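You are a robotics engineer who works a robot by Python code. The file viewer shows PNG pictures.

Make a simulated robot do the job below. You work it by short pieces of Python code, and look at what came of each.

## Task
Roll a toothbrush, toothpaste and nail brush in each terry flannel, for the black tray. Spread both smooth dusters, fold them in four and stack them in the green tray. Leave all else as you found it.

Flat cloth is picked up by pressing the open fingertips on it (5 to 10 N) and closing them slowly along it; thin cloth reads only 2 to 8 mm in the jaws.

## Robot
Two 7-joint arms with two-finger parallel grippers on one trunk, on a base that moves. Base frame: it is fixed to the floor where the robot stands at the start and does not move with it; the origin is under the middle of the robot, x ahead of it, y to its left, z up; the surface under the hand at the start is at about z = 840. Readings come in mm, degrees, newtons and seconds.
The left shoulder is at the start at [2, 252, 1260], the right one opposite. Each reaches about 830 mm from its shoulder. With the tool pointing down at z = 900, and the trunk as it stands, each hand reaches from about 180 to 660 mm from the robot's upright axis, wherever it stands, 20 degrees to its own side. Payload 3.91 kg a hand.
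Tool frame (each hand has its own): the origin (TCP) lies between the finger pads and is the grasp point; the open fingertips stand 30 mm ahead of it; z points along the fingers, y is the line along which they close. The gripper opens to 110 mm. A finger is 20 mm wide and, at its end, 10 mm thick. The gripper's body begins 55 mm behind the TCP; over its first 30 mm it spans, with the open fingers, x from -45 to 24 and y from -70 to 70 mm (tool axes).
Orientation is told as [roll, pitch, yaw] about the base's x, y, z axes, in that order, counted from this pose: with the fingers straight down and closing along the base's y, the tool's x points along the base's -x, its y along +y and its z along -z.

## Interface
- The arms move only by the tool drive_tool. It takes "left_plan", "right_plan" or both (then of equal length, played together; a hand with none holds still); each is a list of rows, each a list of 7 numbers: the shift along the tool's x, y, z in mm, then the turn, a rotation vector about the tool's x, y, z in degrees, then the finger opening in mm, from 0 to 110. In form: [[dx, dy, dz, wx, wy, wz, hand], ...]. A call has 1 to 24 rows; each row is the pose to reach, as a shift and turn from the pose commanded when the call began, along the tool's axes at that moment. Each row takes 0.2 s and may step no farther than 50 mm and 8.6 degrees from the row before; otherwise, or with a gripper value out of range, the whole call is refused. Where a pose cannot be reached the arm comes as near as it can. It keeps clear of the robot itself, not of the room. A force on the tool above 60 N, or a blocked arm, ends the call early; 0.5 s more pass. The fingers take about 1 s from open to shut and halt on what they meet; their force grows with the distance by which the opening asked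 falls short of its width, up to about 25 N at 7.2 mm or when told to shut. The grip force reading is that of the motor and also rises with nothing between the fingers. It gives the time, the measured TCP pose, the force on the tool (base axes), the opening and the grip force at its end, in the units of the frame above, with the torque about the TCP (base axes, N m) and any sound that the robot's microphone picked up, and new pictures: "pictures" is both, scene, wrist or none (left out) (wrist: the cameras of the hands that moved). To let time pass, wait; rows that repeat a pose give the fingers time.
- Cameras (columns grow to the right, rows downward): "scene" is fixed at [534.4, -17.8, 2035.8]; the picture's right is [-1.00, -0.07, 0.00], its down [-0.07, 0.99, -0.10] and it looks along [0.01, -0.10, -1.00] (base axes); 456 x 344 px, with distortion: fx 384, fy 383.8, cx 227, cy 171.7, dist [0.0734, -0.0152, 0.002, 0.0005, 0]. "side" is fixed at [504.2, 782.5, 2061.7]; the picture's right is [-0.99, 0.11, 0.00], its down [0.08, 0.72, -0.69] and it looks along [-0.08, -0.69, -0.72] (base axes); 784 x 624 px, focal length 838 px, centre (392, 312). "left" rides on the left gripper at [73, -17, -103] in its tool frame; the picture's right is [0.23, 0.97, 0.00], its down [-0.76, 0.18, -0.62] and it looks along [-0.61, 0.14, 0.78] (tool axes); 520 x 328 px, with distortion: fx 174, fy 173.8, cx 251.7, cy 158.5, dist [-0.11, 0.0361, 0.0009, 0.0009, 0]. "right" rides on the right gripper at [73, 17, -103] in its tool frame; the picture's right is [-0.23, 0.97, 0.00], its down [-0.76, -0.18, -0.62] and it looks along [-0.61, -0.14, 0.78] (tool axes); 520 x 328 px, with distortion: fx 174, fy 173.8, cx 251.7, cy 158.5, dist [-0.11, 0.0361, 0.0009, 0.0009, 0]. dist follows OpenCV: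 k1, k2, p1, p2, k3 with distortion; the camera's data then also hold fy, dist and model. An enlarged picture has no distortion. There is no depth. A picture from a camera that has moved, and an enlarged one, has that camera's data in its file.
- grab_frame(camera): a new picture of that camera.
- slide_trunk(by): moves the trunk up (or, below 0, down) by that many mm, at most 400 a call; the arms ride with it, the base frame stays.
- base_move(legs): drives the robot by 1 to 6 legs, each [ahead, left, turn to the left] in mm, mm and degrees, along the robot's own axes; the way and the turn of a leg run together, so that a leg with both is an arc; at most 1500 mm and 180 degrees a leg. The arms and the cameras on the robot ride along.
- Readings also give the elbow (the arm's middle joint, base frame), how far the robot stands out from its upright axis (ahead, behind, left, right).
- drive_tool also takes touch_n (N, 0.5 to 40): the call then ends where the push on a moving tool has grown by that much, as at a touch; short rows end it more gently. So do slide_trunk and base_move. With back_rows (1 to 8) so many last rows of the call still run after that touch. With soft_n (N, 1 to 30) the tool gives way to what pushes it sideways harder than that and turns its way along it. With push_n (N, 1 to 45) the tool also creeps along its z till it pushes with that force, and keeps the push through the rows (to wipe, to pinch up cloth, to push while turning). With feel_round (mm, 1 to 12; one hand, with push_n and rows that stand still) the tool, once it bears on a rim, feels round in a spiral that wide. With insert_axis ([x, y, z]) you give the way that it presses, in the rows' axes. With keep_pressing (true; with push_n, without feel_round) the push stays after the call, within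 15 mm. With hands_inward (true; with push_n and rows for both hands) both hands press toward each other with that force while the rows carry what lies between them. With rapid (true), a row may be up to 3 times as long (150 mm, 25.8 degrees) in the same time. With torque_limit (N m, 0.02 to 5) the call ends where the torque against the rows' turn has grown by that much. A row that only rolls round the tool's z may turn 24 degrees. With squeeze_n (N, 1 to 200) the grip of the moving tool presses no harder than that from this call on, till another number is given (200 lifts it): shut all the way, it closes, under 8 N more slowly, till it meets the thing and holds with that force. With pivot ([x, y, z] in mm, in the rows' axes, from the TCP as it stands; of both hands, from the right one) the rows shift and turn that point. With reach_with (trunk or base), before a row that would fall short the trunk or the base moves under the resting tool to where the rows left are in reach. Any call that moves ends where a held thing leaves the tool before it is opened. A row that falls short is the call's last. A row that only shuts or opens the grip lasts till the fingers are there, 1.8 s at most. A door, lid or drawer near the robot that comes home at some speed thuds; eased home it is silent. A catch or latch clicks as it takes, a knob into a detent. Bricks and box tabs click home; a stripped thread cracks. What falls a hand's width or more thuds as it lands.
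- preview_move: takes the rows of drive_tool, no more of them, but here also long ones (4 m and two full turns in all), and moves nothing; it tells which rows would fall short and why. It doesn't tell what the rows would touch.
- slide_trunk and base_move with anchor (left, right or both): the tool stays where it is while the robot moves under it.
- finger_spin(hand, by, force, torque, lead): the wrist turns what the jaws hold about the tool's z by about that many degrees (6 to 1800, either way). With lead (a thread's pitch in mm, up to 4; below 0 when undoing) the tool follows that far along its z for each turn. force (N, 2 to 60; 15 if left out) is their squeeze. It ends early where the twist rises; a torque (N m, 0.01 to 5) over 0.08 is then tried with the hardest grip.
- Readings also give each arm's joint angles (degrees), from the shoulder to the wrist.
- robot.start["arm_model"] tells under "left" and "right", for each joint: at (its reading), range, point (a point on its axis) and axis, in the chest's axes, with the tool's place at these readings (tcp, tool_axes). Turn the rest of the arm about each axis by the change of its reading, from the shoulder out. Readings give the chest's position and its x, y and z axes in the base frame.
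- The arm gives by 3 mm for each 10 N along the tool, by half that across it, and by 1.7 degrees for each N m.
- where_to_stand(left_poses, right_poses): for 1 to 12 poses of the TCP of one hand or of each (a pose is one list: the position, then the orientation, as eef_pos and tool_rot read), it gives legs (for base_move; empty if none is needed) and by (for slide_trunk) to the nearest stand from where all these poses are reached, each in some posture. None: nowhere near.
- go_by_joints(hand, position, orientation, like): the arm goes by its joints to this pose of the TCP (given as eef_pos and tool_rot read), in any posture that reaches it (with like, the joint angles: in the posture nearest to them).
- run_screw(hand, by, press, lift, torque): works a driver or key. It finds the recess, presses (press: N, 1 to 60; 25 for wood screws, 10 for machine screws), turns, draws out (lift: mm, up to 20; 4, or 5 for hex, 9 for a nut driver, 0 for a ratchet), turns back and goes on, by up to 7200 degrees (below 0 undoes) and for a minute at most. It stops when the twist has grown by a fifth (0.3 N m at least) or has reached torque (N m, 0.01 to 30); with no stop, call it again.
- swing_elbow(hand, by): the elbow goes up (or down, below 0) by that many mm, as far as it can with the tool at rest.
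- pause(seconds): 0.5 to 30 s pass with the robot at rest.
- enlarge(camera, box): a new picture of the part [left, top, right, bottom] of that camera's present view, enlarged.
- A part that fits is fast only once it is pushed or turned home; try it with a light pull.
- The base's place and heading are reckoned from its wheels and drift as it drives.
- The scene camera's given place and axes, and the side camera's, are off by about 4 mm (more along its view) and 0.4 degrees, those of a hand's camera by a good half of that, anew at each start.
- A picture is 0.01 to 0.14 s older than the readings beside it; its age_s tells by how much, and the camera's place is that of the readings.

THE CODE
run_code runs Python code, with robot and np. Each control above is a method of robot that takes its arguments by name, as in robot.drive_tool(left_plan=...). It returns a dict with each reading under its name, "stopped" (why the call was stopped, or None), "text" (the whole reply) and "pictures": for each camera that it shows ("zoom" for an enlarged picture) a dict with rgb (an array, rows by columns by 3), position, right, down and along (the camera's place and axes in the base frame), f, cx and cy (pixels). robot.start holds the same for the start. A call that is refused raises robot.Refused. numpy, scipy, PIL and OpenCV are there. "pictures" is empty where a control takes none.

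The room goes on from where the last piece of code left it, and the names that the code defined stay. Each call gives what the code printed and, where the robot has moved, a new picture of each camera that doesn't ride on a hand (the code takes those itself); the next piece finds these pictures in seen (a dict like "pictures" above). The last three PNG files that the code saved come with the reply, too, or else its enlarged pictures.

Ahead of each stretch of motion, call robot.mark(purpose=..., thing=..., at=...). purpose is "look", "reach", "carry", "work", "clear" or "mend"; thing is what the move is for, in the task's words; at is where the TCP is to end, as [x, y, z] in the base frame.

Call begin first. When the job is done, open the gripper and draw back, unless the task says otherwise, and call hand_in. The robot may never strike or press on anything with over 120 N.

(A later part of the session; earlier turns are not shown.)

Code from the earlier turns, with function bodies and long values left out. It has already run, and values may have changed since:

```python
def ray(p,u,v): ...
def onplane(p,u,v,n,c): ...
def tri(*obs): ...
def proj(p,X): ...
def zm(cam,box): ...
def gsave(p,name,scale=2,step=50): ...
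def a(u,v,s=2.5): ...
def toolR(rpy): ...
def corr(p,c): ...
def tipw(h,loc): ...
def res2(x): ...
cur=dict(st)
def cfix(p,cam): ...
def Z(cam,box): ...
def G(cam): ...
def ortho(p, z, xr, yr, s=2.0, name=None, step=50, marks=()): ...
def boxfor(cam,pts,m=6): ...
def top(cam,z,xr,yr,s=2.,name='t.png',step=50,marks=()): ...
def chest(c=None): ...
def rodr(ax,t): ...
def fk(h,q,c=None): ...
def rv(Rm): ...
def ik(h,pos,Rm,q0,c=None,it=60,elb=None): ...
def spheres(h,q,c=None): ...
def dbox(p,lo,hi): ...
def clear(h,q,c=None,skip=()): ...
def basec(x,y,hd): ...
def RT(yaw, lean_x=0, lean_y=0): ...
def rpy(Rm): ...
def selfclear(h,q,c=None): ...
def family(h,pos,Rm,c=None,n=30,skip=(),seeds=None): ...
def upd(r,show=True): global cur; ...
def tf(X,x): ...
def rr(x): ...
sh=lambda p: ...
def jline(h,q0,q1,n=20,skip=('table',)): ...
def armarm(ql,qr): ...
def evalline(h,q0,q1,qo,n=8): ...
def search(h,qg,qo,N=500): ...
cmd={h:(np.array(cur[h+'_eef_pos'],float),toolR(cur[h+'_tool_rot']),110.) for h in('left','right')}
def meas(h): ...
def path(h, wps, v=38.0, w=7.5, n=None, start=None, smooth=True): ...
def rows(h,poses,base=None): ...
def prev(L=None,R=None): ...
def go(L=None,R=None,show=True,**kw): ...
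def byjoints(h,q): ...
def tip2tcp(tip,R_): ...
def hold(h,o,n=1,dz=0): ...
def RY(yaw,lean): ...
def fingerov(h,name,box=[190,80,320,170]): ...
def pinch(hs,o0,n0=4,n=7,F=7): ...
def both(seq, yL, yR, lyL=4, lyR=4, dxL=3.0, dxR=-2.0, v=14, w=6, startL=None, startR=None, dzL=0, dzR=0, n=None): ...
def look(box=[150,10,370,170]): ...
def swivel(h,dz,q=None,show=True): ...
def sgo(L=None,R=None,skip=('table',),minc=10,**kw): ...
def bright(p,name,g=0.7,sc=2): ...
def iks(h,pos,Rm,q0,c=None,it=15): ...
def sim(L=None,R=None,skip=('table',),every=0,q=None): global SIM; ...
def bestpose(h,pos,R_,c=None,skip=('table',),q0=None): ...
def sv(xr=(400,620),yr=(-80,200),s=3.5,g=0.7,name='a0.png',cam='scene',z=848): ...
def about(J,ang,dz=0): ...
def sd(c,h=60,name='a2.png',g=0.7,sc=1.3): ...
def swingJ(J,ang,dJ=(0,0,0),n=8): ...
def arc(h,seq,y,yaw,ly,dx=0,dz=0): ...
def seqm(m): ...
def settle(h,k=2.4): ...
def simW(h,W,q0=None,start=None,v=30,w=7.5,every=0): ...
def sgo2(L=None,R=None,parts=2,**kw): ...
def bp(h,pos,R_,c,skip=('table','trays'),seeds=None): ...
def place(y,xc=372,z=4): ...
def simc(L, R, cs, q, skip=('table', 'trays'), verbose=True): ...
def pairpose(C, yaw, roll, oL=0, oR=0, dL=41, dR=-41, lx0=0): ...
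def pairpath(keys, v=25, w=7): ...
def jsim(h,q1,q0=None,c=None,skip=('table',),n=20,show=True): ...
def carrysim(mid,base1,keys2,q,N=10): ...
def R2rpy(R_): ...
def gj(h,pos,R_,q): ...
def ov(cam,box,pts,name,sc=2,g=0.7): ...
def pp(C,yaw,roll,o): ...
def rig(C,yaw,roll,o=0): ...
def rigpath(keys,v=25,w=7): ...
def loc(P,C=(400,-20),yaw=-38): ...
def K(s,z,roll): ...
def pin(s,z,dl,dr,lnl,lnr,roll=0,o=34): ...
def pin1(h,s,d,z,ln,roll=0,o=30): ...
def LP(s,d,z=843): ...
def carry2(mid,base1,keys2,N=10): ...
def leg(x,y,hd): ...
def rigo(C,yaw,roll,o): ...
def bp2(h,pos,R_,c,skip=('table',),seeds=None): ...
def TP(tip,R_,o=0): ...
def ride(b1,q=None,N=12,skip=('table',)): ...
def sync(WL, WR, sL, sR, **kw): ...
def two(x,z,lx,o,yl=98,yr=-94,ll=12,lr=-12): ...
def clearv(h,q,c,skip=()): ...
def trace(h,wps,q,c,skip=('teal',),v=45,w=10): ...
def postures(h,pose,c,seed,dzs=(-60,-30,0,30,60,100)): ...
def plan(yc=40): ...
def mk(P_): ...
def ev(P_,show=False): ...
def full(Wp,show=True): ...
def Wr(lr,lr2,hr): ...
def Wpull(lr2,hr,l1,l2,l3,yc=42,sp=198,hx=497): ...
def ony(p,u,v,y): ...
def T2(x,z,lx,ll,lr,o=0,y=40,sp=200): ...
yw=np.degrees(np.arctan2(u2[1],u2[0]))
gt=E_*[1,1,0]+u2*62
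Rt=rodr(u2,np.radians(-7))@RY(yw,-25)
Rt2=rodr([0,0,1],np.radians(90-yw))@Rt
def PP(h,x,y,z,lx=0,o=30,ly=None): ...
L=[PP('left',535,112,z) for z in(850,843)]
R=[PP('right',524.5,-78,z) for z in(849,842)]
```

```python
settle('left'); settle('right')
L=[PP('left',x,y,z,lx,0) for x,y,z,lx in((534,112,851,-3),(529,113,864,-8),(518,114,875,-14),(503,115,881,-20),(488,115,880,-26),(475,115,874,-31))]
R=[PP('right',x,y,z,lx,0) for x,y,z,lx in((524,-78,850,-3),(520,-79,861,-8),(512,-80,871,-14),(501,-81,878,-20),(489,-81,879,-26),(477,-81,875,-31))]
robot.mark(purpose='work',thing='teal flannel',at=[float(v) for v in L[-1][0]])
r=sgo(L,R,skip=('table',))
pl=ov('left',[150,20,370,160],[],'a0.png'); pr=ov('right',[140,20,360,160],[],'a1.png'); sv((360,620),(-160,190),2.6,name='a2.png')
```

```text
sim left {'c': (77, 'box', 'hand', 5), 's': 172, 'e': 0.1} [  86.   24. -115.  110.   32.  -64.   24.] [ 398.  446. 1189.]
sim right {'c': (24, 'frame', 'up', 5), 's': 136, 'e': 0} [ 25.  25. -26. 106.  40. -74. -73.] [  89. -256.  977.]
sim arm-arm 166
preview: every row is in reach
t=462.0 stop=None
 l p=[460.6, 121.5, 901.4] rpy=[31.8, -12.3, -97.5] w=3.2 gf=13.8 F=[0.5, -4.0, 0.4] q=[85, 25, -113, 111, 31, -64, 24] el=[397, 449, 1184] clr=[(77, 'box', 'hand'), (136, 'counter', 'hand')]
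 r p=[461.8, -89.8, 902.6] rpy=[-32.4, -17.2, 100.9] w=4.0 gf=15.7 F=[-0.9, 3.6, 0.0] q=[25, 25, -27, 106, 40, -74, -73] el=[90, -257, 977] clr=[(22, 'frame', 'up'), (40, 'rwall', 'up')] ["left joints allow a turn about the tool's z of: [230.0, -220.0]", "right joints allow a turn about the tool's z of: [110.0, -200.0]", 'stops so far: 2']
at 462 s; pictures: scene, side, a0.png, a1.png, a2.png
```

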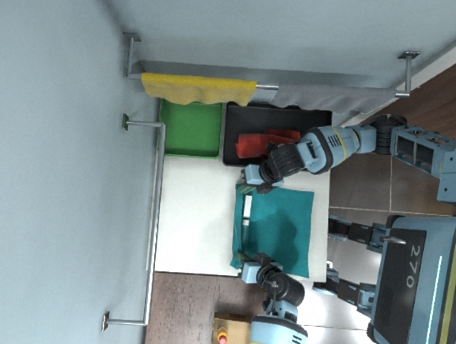

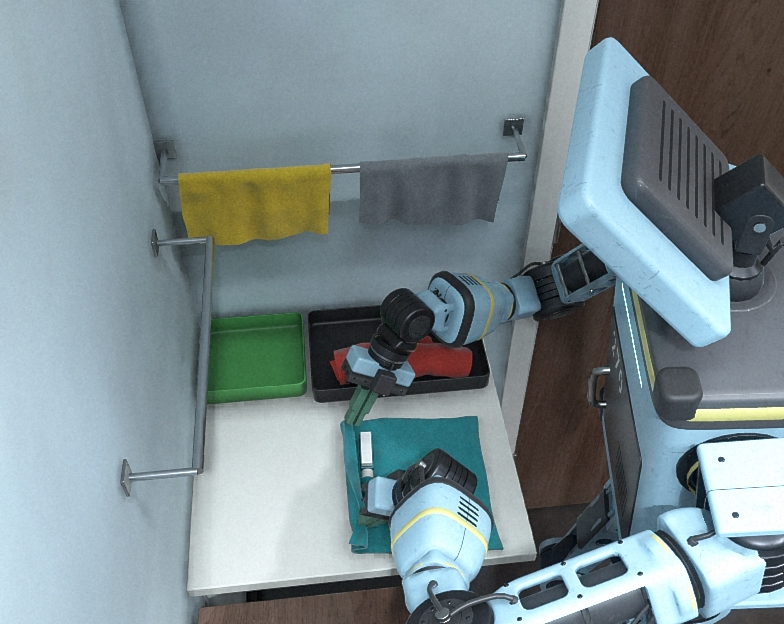

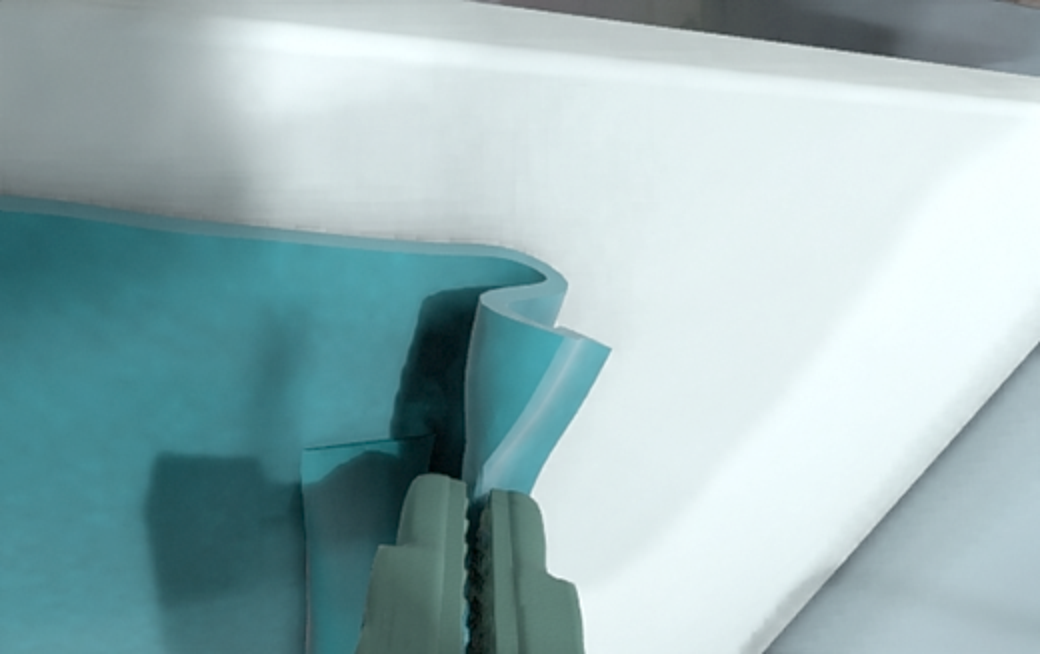

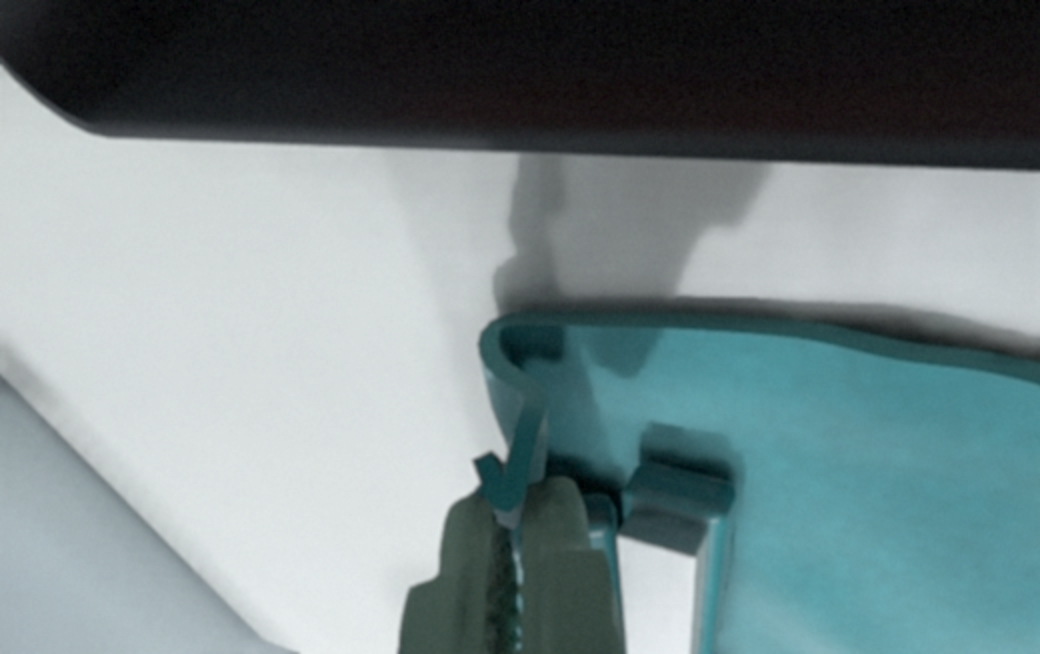

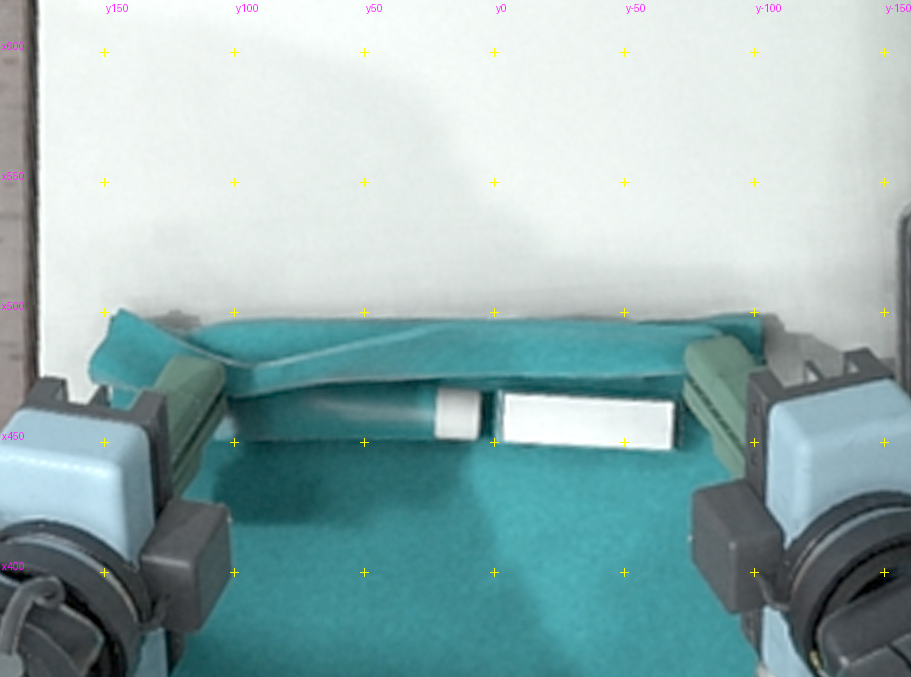

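```python
L=[PP('left',x,y,z,lx,o) for x,y,z,lx,o in((467,114,868,-32,0),(465,113,864,-30,14),(462,114,858,-22,26),(450,116,854,-14,28),(434,116,853,-10,28),(420,116,855,-8,28),(408,115,872,-8,30))]
R=[PP('right',x,y,z,lx,o) for x,y,z,lx,o in((469,-80,872,-32,0),(467,-80,870,-30,14),(463,-85,864,-22,26),(451,-89,859,-14,28),(435,-89,857,-10,28),(421,-89,858,-8,28),(409,-87,874,-8,30))]
L2=path('left',[PP('left',282,110,868,-2,34)],start=L[-1]); R2=path('right',[PP('right',282,-45,868,-4,34)],start=R[-1],n=len(L2))
for dz in(0,-20,-35):
    q={'left':np.array(cur['left_joint angles']),'right':swivel('right',dz) if dz else np.array(cur['right_joint angles'])}
    q=sim(L,R,q=q); q=sim(L2,R2,q=q)
```

```text
sim left {'c': (73, 'box', 'hand', 0), 's': 164, 'e': 0.2} [  87.   26. -111.  111.   60.  -58.   14.] [ 399.  455. 1199.]
sim right {'c': (13, 'frame', 'up', 6), 's': 152, 'e': 0.2} [ 28.  26. -27. 107.  50. -97. -63.] [ 105. -267.  988.]
sim arm-arm 169
sim left {'c': (103, 'box', 'hand', 0), 's': 98, 'e': 0} [  82.   22. -112.  126.   53.  -66.   32.] [ 396.  434. 1168.]
sim right {'c': (10, 'frame', 'up', 1), 's': 112, 'e': 0} [  12.   30.  -28.  129.   47. -100.  -52.] [  21. -272.  970.]
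sim arm-arm 131
swivel -20 [ 21.  17. -18. 106.  35. -80. -81.] [  84. -213.  956.] [(53, 'trays', 'hand'), (67, 'frame', 'up'), (74, 'grey', 'wrist')] 116
sim left {'c': (73, 'box', 'hand', 0), 's': 164, 'e': 0.2} [  87.   26. -111.  111.   60.  -58.   14.] [ 399.  455. 1199.]
sim right {'c': (39, 'frame', 'up', 6), 's': 117, 'e': 0.3} [  26.   21.  -21.  107.   46. -101.  -67.] [ 102. -241.  973.]
sim arm-arm 169
sim left {'c': (103, 'box', 'hand', 0), 's': 98, 'e': 0} [  82.   22. -112.  126.   53.  -66.   32.] [ 396.  434. 1168.]
sim right {'c': (31, 'frame', 'up', 1), 's': 105, 'e': 0} [  10.   27.  -25.  129.   45. -103.  -55.] [  15. -254.  960.]
sim arm-arm 131
swivel -35 [ 18.   5.  -8. 106.  28. -87. -91.] [  84. -153.  942.] [(52, 'trays', 'fore'), (74, 'grey', 'wrist'), (103, 'yellow', 'wrist')] 68
sim left {'c': (73, 'box', 'hand', 0), 's': 164, 'e': 0.2} [  87.   26. -111.  111.   60.  -58.   14.] [ 399.  455. 1199.]
sim right {'c': (38, 'frame', 'up', 6), 's': 68, 'e': 0.3} [  26.   22.  -21.  107.   46. -101.  -67.] [ 102. -242.  974.]
sim arm-arm 169
sim left {'c': (103, 'box', 'hand', 0), 's': 98, 'e': 0} [  82.   22. -112.  126.   53.  -66.   32.] [ 396.  434. 1168.]
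sim right {'c': (37, 'frame', 'up', 0), 's': 105, 'e': 0} [  10.   27.  -25.  129.   45. -103.  -55.] [  15. -253.  960.]
sim arm-arm 131
at 462 s; pictures: none, as the robot has not moved
```

```python
def swing(h,by):
    c0=cmd[h]; r=robot.swing_elbow(hand=h,by=by); upd(r); print('tool moved',(meas(h)[0]-c0[0]).round(1)); cmd[h]=meas(h)+(c0[2],); return r
swing('right',-22)
R=[PP('right',x,y,z,lx,o,ly) for x,y,z,lx,o,ly in((469,-80,872,-32,0,-20),(467,-80,870,-30,14,-20),(463,-85,864,-24,26,-21),(451,-89,860,-18,28,-22),(435,-89,859,-15,28,-23),(421,-89,860,-14,28,-24),(409,-87,876,-14,30,-24))]
R2=path('right',[PP('right',282,-45,868,-4,34,-24)],start=R[-1],n=len(L2))
r=sgo(L+L2,R+R2,skip=('table',))
sv((220,560),(-160,190),2.6,name='a2.png'); sd((450,20,860),150,'a1.png')
```

```text
t=462.7 stop=None
 l p=[460.0, 121.6, 900.9] rpy=[31.8, -12.3, -97.5] w=3.2 gf=13.2 F=[0.2, -4.6, 0.6] q=[85, 25, -113, 111, 31, -64, 24] el=[397, 449, 1183] clr=[(76, 'box', 'hand'), (135, 'counter', 'hand')]
 r p=[462.3, -90.9, 901.6] rpy=[-32.4, -17.3, 100.8] w=4.0 gf=15.5 F=[-0.4, 4.3, 0.2] q=[21, 17, -18, 106, 36, -80, -80] el=[85, -217, 957] clr=[(52, 'trays', 'hand'), (63, 'frame', 'up')] ['stops so far: 2']
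tool moved [-0.2  0.4 -0.6]
sim left {'c': (73, 'box', 'hand', 0), 's': 98, 'e': 0.2} [  82.   22. -112.  126.   53.  -66.   32.] [ 396.  434. 1167.]
sim right {'c': (46, 'grey', 'wrist', 6), 's': 106, 'e': 0.2} [   7.   24.  -19.  128.   47. -103.  -60.] [   3. -238.  952.]
sim arm-arm 138
preview: every row is in reach
t=466.4 stop=None
 l p=[281.4, 117.1, 900.4] rpy=[1.9, -13.9, -90.2] w=35.0 gf=0.0 F=[0.0, -0.3, 0.2] q=[82, 22, -112, 126, 53, -66, 32] el=[396, 435, 1168] clr=[(155, 'box', 'fore'), (163, 'counter', 'hand')]
 r p=[280.4, -57.4, 899.9] rpy=[-4.6, -23.6, 91.3] w=33.5 gf=0.1 F=[-0.3, 0.1, 0.2] q=[9, 28, -23, 129, 49, -100, -55] el=[9, -262, 964] clr=[(36, 'rwall', 'up'), (40, 'frame', 'up')] ["left joints allow a turn about the tool's z of: [250.0, -200.0]", "right joints allow a turn about the tool's z of: [240.0, -130.0]", 'stops so far: 2']
at 466 s; pictures: scene, side, a2.png, a1.png
```

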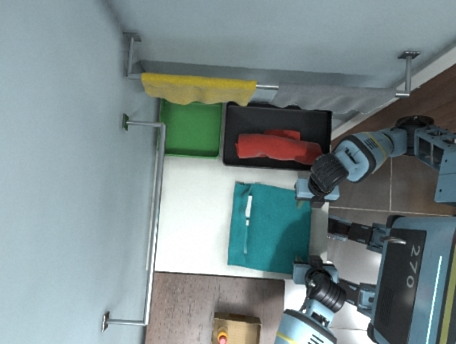

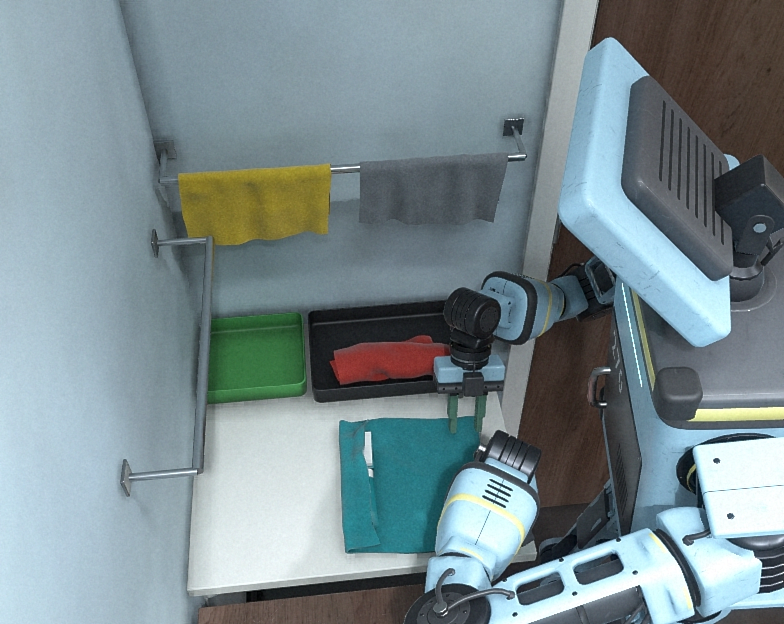

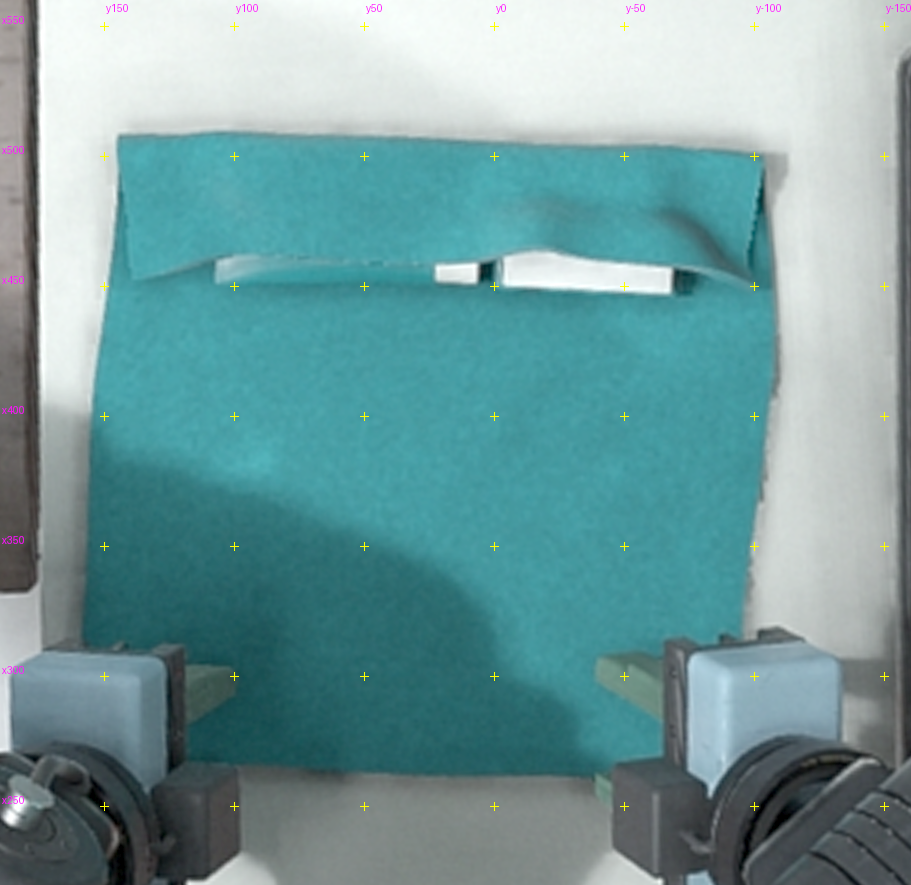

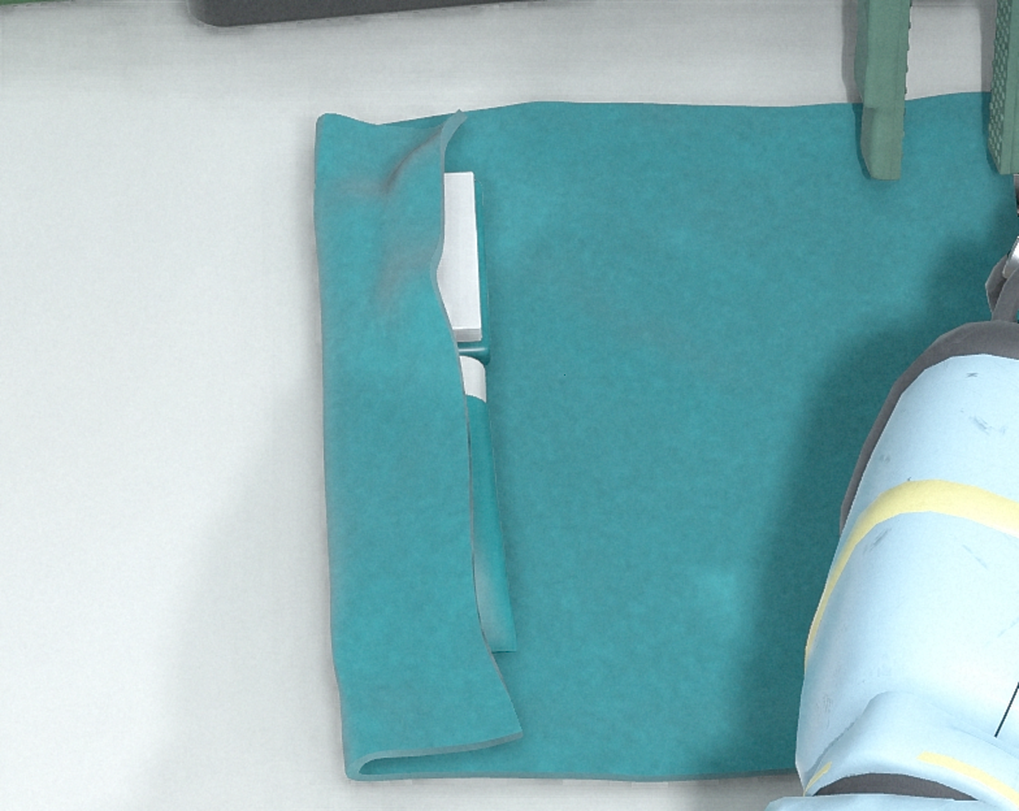

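```python
pl=ov('left',[170,20,370,150],[((x,y,843),str(x) if y==110 else '') for x in(260,270,280,300) for y in(90,110,130)],'a0.png')
pr=ov('right',[140,20,340,150],[((x,y,843),str(x) if y==-45 else '') for x in(260,270,280,300) for y in(-25,-45,-65)],'a1.png')
def invo(x0,xe,r0):
    pts=[]
    for th in(8,22,38,54,70,86): pts.append((xe-r0*np.cos(np.radians(th)),843+r0*np.sin(np.radians(th))))
    r1=r0-25
    for th in(102,120,138,156,172): pts.append((xe+3-r1*np.cos(np.radians(th)),868+r1*np.sin(np.radians(th))))
    pts+=[(xe+r1-2,866),(xe+r1-5,854)]
    return pts
pts=invo(288,438,149); print(np.round(pts).tolist())
lxL=[0,-3,-8,-12,-14,-14,-10,-4,2,8,12,14,14]
for lxR,lyR in(([-6,-12,-19,-26,-31,-33,-32,-28,-22,-16,-11,-8,-8],-22),([-6,-13,-21,-29,-36,-40,-40,-36,-30,-23,-17,-13,-12],-18)):
    L=[PP('left',x,110-10*i/12,z,l,0) for i,((x,z),l) in enumerate(zip(pts,lxL))]; R=[PP('right',x-3,-45-12*i/12,z,l,0,lyR) for i,((x,z),l) in enumerate(zip(pts,lxR))]
    sim([PP('left',290,110,843)]+L,[PP('right',284,-45,843,-2,0,-24)]+R)
```

```text
[[290.0, 864.0], [300.0, 899.0], [321.0, 935.0], [350.0, 964.0], [387.0, 983.0], [428.0, 992.0], [467.0, 989.0], [503.0, 975.0], [533.0, 951.0], [554.0, 918.0], [564.0, 885.0], [560.0, 866.0], [557.0, 854.0]]
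sim left {'c': (42, 'brail', 'wrist', 10), 's': 106, 'e': 0.1} [ 80.   9. -98.  46. 106. -71. -46.] [ 396.  353. 1163.]
sim right {'c': (15, 'frame', 'up', 4), 's': 108, 'e': 0.2} [ 49.  10. -30.  66.  47. -87. -78.] [ 223. -194. 1033.]
sim arm-arm 135
sim left {'c': (42, 'brail', 'wrist', 10), 's': 106, 'e': 0.1} [ 80.   9. -98.  46. 106. -71. -46.] [ 396.  353. 1163.]
sim right {'c': (15, 'frame', 'up', 5), 's': 99, 'e': 0.2} [ 47.  11. -31.  72.  42. -86. -75.] [ 212. -196. 1024.]
sim arm-arm 128
at 466 s; pictures: a0.png, a1.png
```

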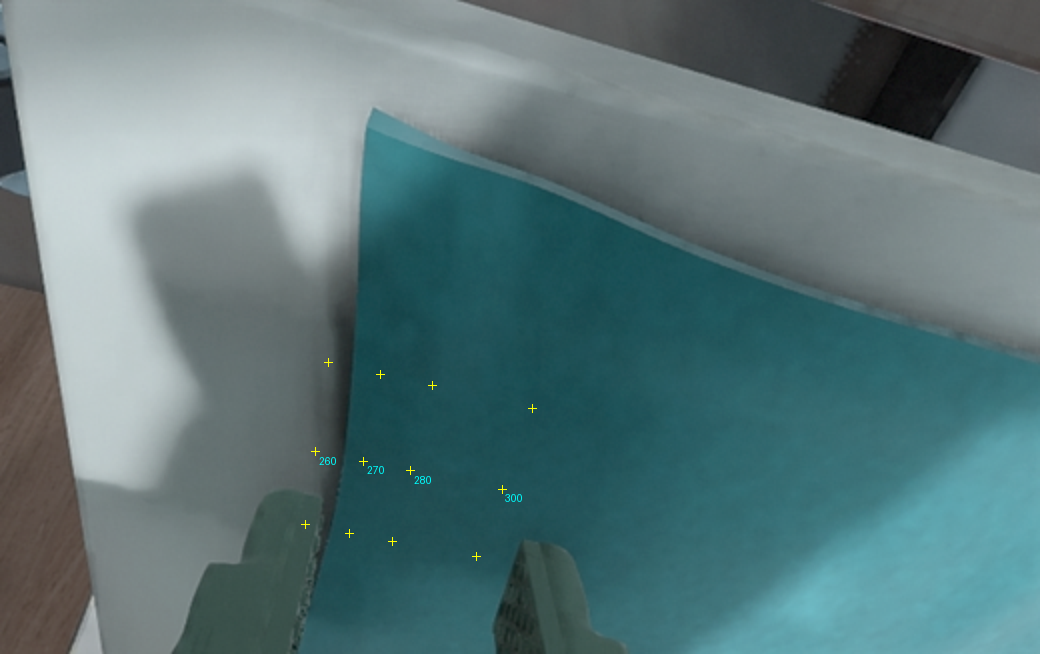

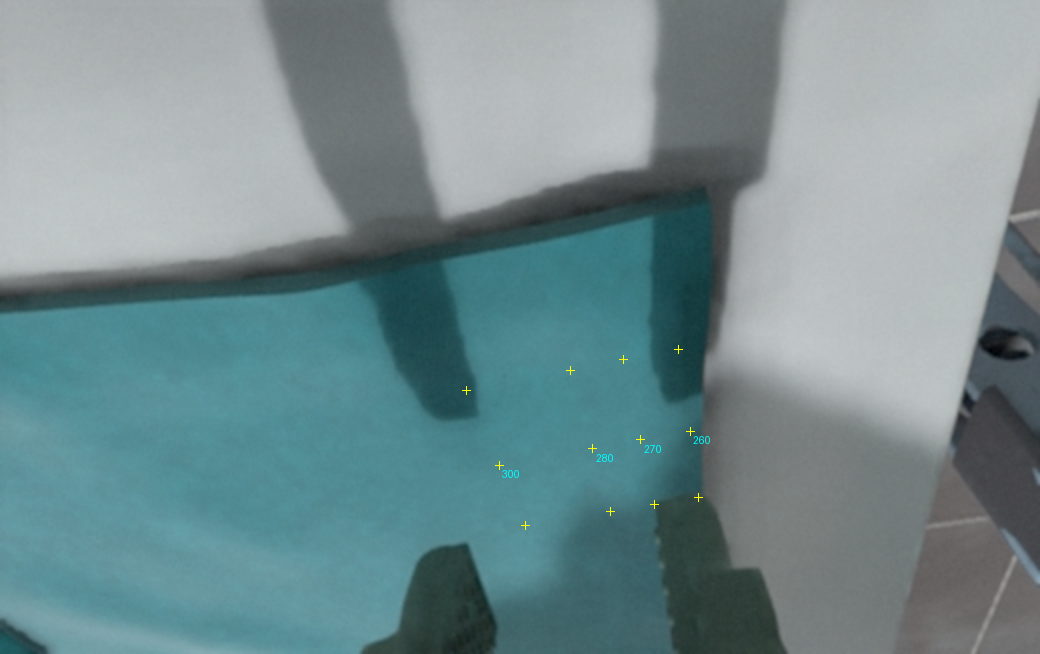

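```python
print({h:(cmd[h][0].round(1),cur[h+'_eef_pos']) for h in cmd})
L=[PP('left',x,110,z,0,34) for x,z in((287,857),(290,848),(290,843))]; R=[PP('right',281.5,-45,z,-2,34,-24) for z in(856,847,841.5)]
robot.mark(purpose='reach',thing='teal flannel hem',at=[float(v) for v in L[-1][0]])
r=sgo(L,R,skip=('table',),show=False)
r=pinch(['left','right'],34,n0=3,n=7)
pl=ov('left',[150,20,370,160],[],'a0.png'); pr=ov('right',[140,20,360,160],[],'a1.png'); sv((220,560),(-160,190),2.4,name='a2.png')
```

```text
{'left': (array([281. , 117.3, 899.3]), [281.4, 117.1, 900.4]), 'right': (array([280.1, -57.2, 899. ]), [280.4, -57.4, 899.9])}
sim left {'c': (133, 'box', 'fore', 2), 's': 111, 'e': 0.2} [  80.   23. -113.  121.   54.  -62.   28.] [ 392.  438. 1157.]
sim right {'c': (38, 'rwall', 'up', 0), 's': 116, 'e': 0.2} [  8.  28. -24. 124.  48. -97. -58.] [   5. -259.  962.]
sim arm-arm 138
preview: every row is in reach
t=471.8 stop=None
 l p=[290.2, 116.0, 873.4] rpy=[0.1, -14.0, -89.9] w=5.0 gf=15.3 F=[0.5, 0.2, 5.2] q=[79, 22, -113, 120, 53, -62, 28] el=[391, 437, 1154] clr=[(132, 'box', 'fore'), (136, 'counter', 'hand')]
 r p=[281.0, -56.8, 875.4] rpy=[-2.4, -23.5, 90.7] w=4.2 gf=15.7 F=[-1.2, -0.5, 7.7] q=[9, 28, -25, 124, 48, -97, -57] el=[7, -260, 963] clr=[(38, 'rwall', 'up'), (42, 'frame', 'up')] ["left joints allow a turn about the tool's z of: [240.0, -200.0]", "right joints allow a turn about the tool's z of: [250.0, -130.0]", 'stops so far: 2']
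at 472 s; pictures: scene, side, a0.png, a1.png, a2.png
```

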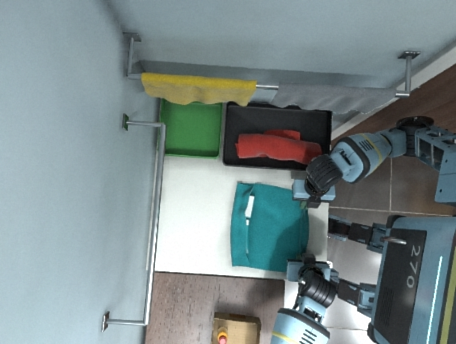

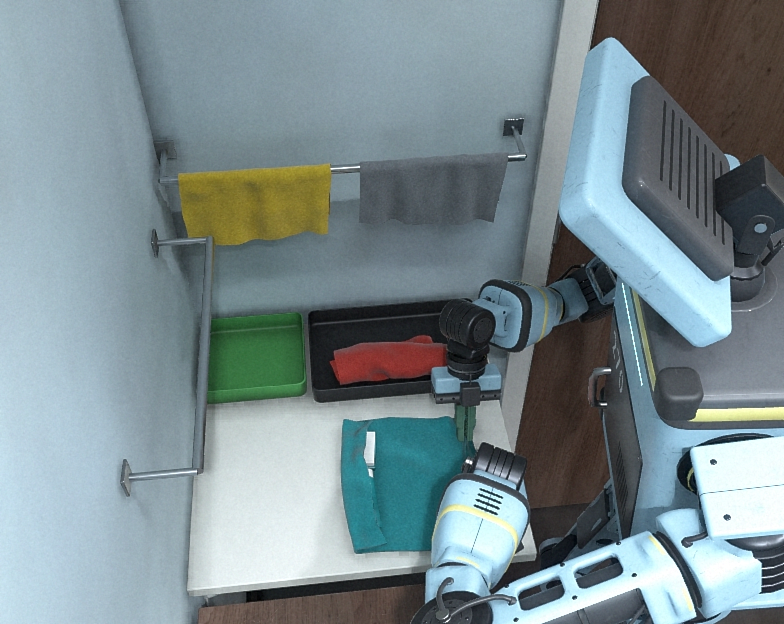

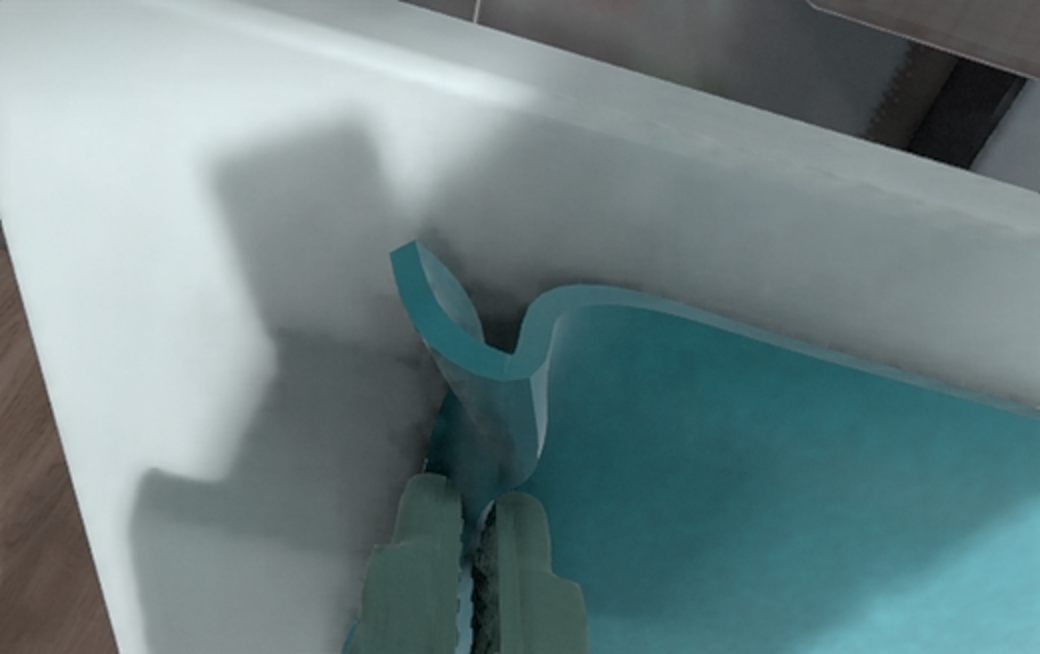

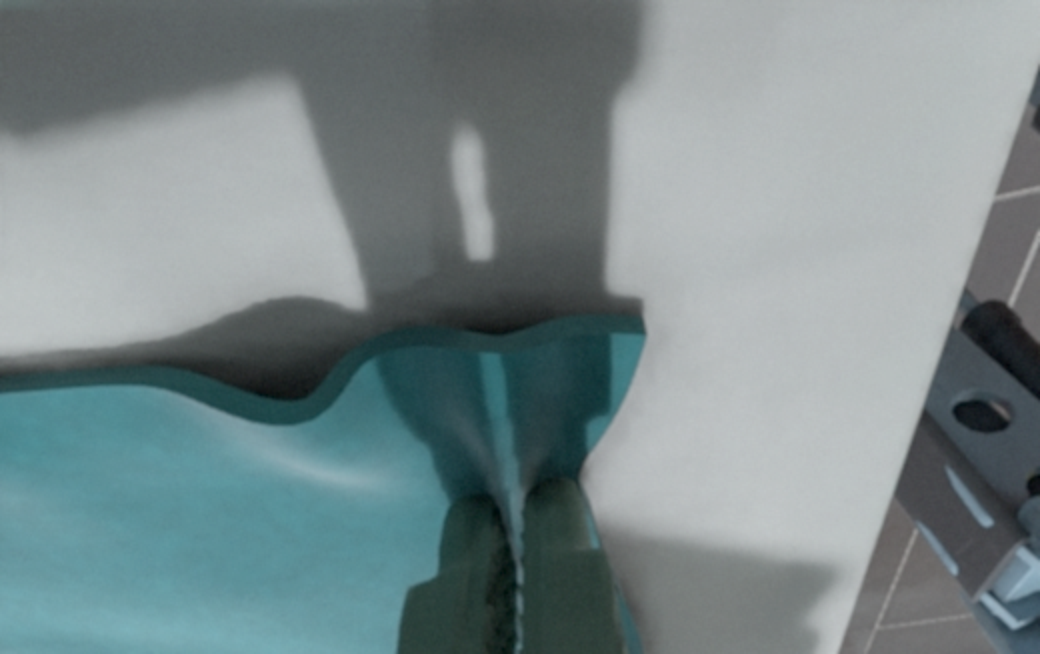

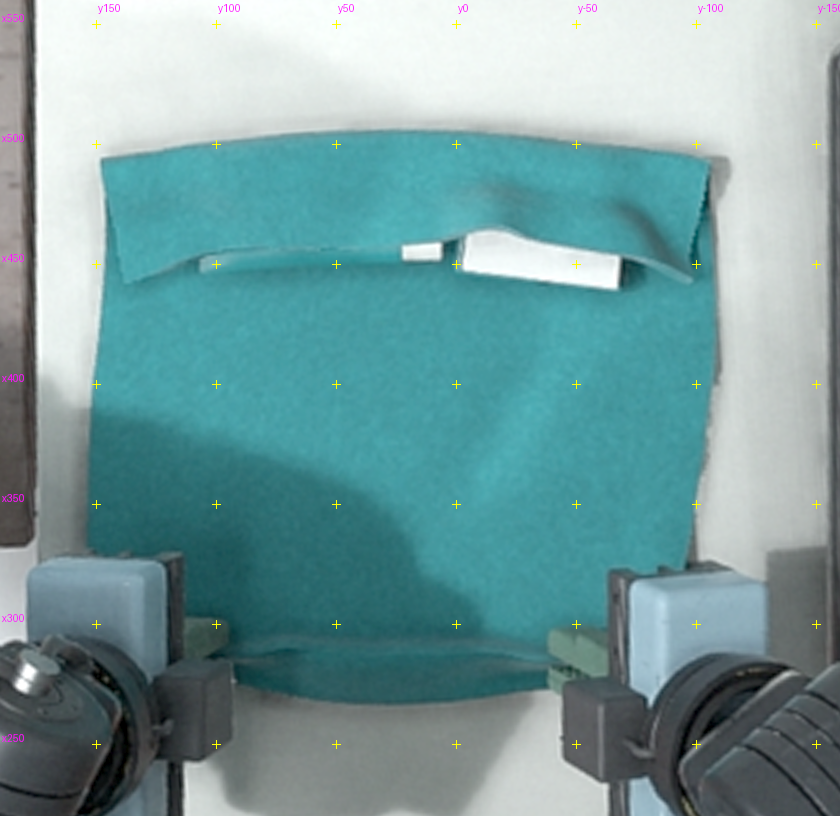

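```python
settle('left'); settle('right')
def invo(xe,r0,ex=4):
    pts=[]
    for th,e in((7,0),(20,0),(36,0),(52,1),(68,ex*.7),(84,ex)): pts.append((xe-(r0+e)*np.cos(np.radians(th)),843+(r0+e)*np.sin(np.radians(th))))
    r1=r0-25+ex
    for th in(100,118,136,154,170): pts.append((xe+3-r1*np.cos(np.radians(th)),868+r1*np.sin(np.radians(th))))
    pts+=[(xe+r1-1,868),(xe+r1-5,854)]
    return pts
pL_=invo(446,156); pR_=invo(438,157)
lxL=[0,-3,-8,-12,-14,-14,-10,-5,0,4,7,8,8]; lxR=[-6,-12,-20,-27,-33,-36,-35,-31,-25,-19,-14,-11,-10]
L=[PP('left',x,110-8*i/12,z,l,0) for i,((x,z),l) in enumerate(zip(pL_,lxL))]; R=[PP('right',x,-45-10*i/12,z,l,0,-23+5*min(1,i/5)) for i,((x,z),l) in enumerate(zip(pR_,lxR))]
print(np.round(pL_).tolist())
robot.mark(purpose='work',thing='teal flannel',at=[float(v) for v in L[-1][0]])
r=sgo(L,R,skip=('table',))
pl=ov('left',[110,0,370,160],[],'a0.png'); pr=ov('right',[140,0,400,160],[],'a1.png'); sv((380,660),(-160,190),2.4,name='a2.png')
```

```text
[[291.0, 862.0], [299.0, 896.0], [320.0, 935.0], [349.0, 967.0], [387.0, 990.0], [429.0, 1002.0], [472.0, 1001.0], [512.0, 987.0], [546.0, 962.0], [570.0, 927.0], [582.0, 891.0], [580.0, 868.0], [576.0, 854.0]]
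sim left {'c': (34, 'brail', 'wrist', 9), 's': 106, 'e': 0.2} [ 81.  10. -98.  48. 101. -67. -45.] [ 397.  360. 1166.]
sim right {'c': (14, 'frame', 'up', 3), 's': 105, 'e': 0.2} [ 51.   9. -32.  64.  43. -85. -77.] [ 231. -185. 1039.]
sim arm-arm 128
preview: every row is in reach
t=475.5 stop=None
 l p=[580.2, 109.2, 881.4] rpy=[-8.2, -13.6, -88.0] w=4.5 gf=14.6 F=[0.3, -0.6, 0.8] q=[80, 9, -97, 48, 100, -67, -45] el=[395, 358, 1162] clr=[(80, 'bwall', 'wrist'), (87, 'brail', 'wrist')]
 r p=[564.0, -64.5, 882.9] rpy=[-10.2, -17.7, 93.2] w=4.0 gf=14.8 F=[0.0, 0.5, 1.2] q=[51, 9, -32, 63, 43, -85, -77] el=[232, -185, 1040] clr=[(55, 'grey', 'up'), (59, 'trays', 'hand')] ["left joints allow a turn about the tool's z of: [120.0, -220.0]", "right joints allow a turn about the tool's z of: [200.0, -100.0]", 'stops so far: 2']
at 476 s; pictures: scene, side, a0.png, a1.png, a2.png
```

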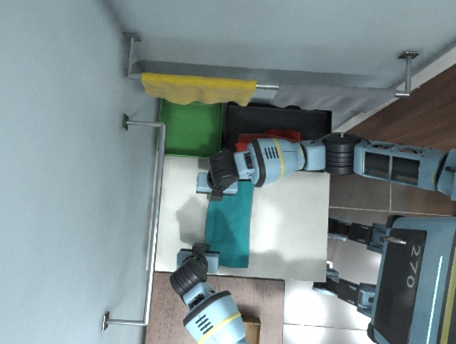

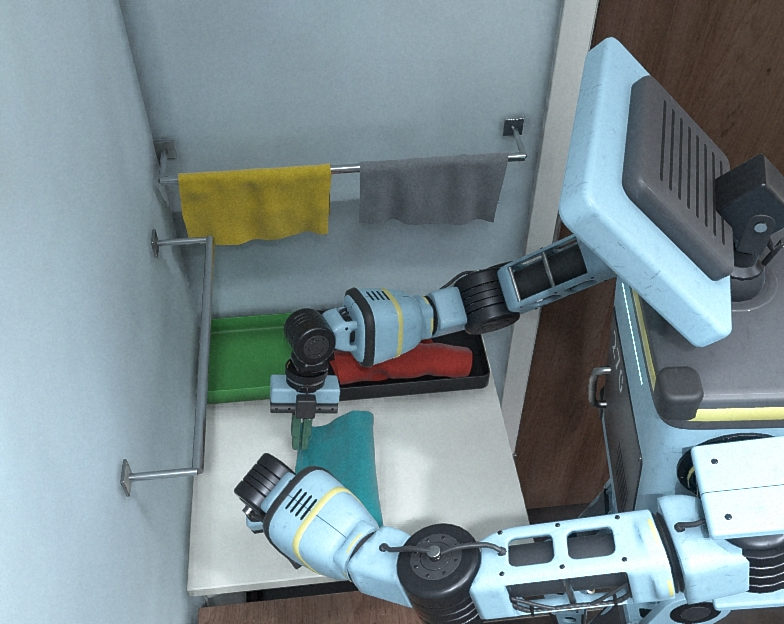

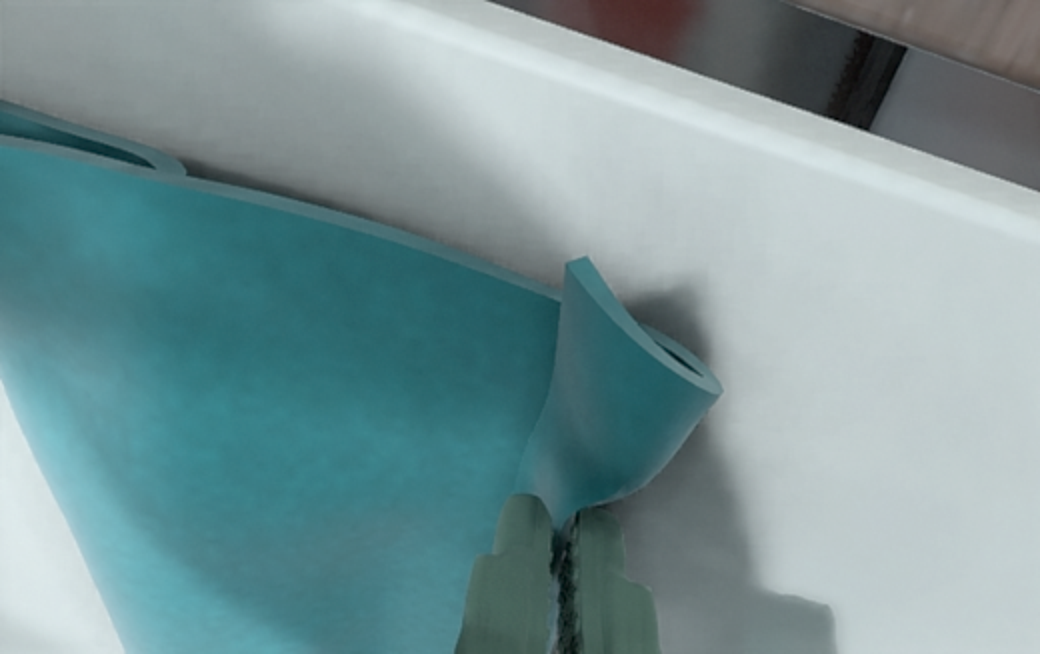

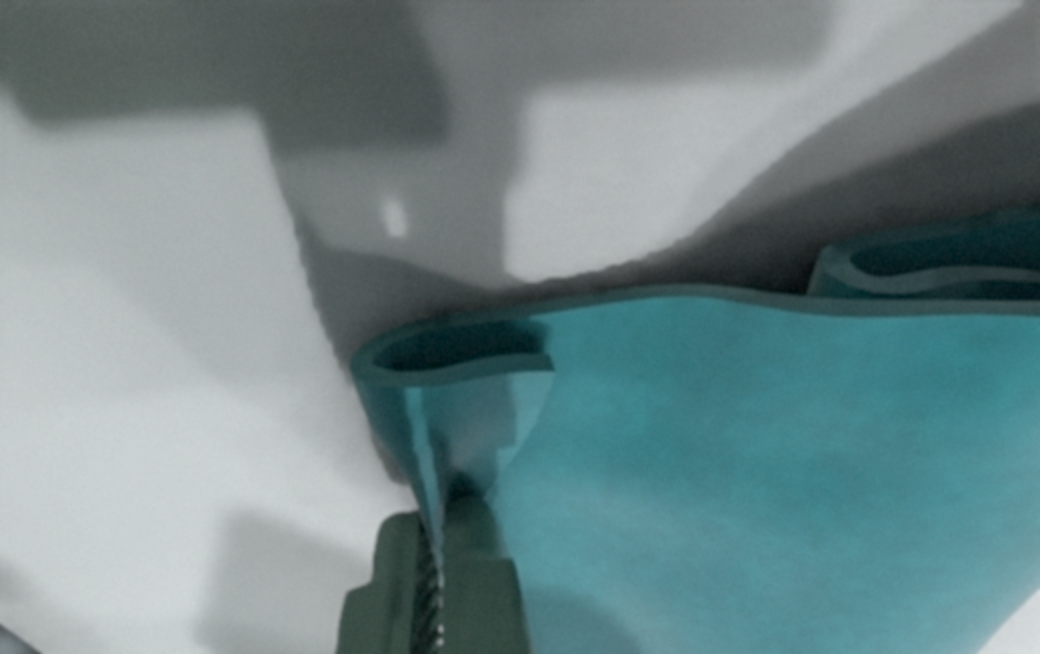

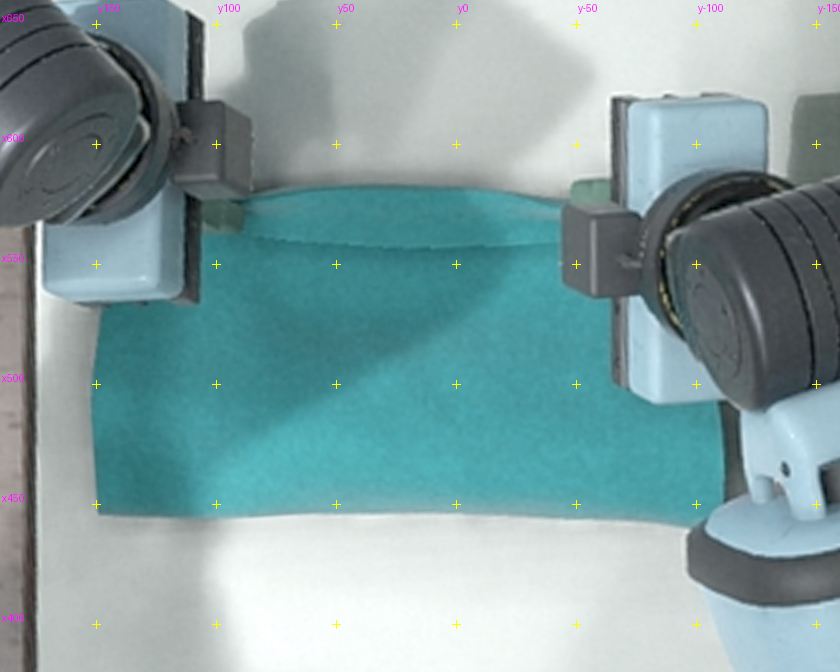

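```python
L=[PP('left',x,y,z,lx,o) for x,y,z,lx,o in((577,102,853,8,14),(583,102,852,6,26),(596,102,852,3,28),(602,101,866,2,30),(585,94,890,0,44))]
R=[PP('right',x,y,z,lx,o,-18) for x,y,z,lx,o in((570,-55,853,-10,14),(576,-55,852,-10,26),(589,-55,852,-12,28),(595,-55,866,-12,30),(578,-53,890,-10,44))]
L+=path('left',[PP('left',476,48,890,0,76)],start=L[-1],n=4); R+=path('right',[PP('right',470,-42,890,0,76,-30)],start=R[-1],n=4)
robot.mark(purpose='reach',thing='teal flannel roll',at=[476,55,875])
r=sgo(L,R,skip=('table',))
pl=ov('left',[150,0,380,150],[((x,y,855),str(x) if y==48 else '') for x in(440,460,480,500,520) for y in(18,48,78)],'a0.png')
pr=ov('right',[130,0,360,150],[((x,y,855),str(x) if y==-42 else '') for x in(440,460,480,500,520) for y in(-12,-42,-72)],'a1.png'); sv((380,660),(-160,190),2.4,name='a2.png')
```

```text
sim left {'c': (61, 'brail', 'wrist', 4), 's': 157, 'e': 0.2} [  87.   14. -104.   84.   84.  -59.   -9.] [ 406.  387. 1199.]
sim right {'c': (49, 'grey', 'up', 4), 's': 128, 'e': 0.2} [  40.   14.  -24.   86.   56. -101.  -68.] [ 179. -212. 1003.]
sim arm-arm 84
preview: every row is in reach
t=478.5 stop=None
 l p=[476.0, 55.6, 919.2] rpy=[-0.4, -13.7, -89.8] w=76.0 gf=0.0 F=[0.5, -0.2, 0.4] q=[86, 14, -103, 84, 84, -60, -9] el=[406, 386, 1196] clr=[(145, 'brail', 'wrist'), (154, 'box', 'hand')]
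 r p=[470.0, -56.9, 919.7] rpy=[0.5, -29.9, 89.6] w=76.5 gf=0.0 F=[0.0, 0.1, -0.2] q=[40, 14, -25, 85, 56, -101, -67] el=[179, -213, 1004] clr=[(50, 'yellow', 'wrist'), (52, 'grey', 'fore')] ["left joints allow a turn about the tool's z of: [160.0, -180.0]", "right joints allow a turn about the tool's z of: [250.0, -110.0]", 'stops so far: 2']
at 479 s; pictures: scene, side, a0.png, a1.png, a2.png
```

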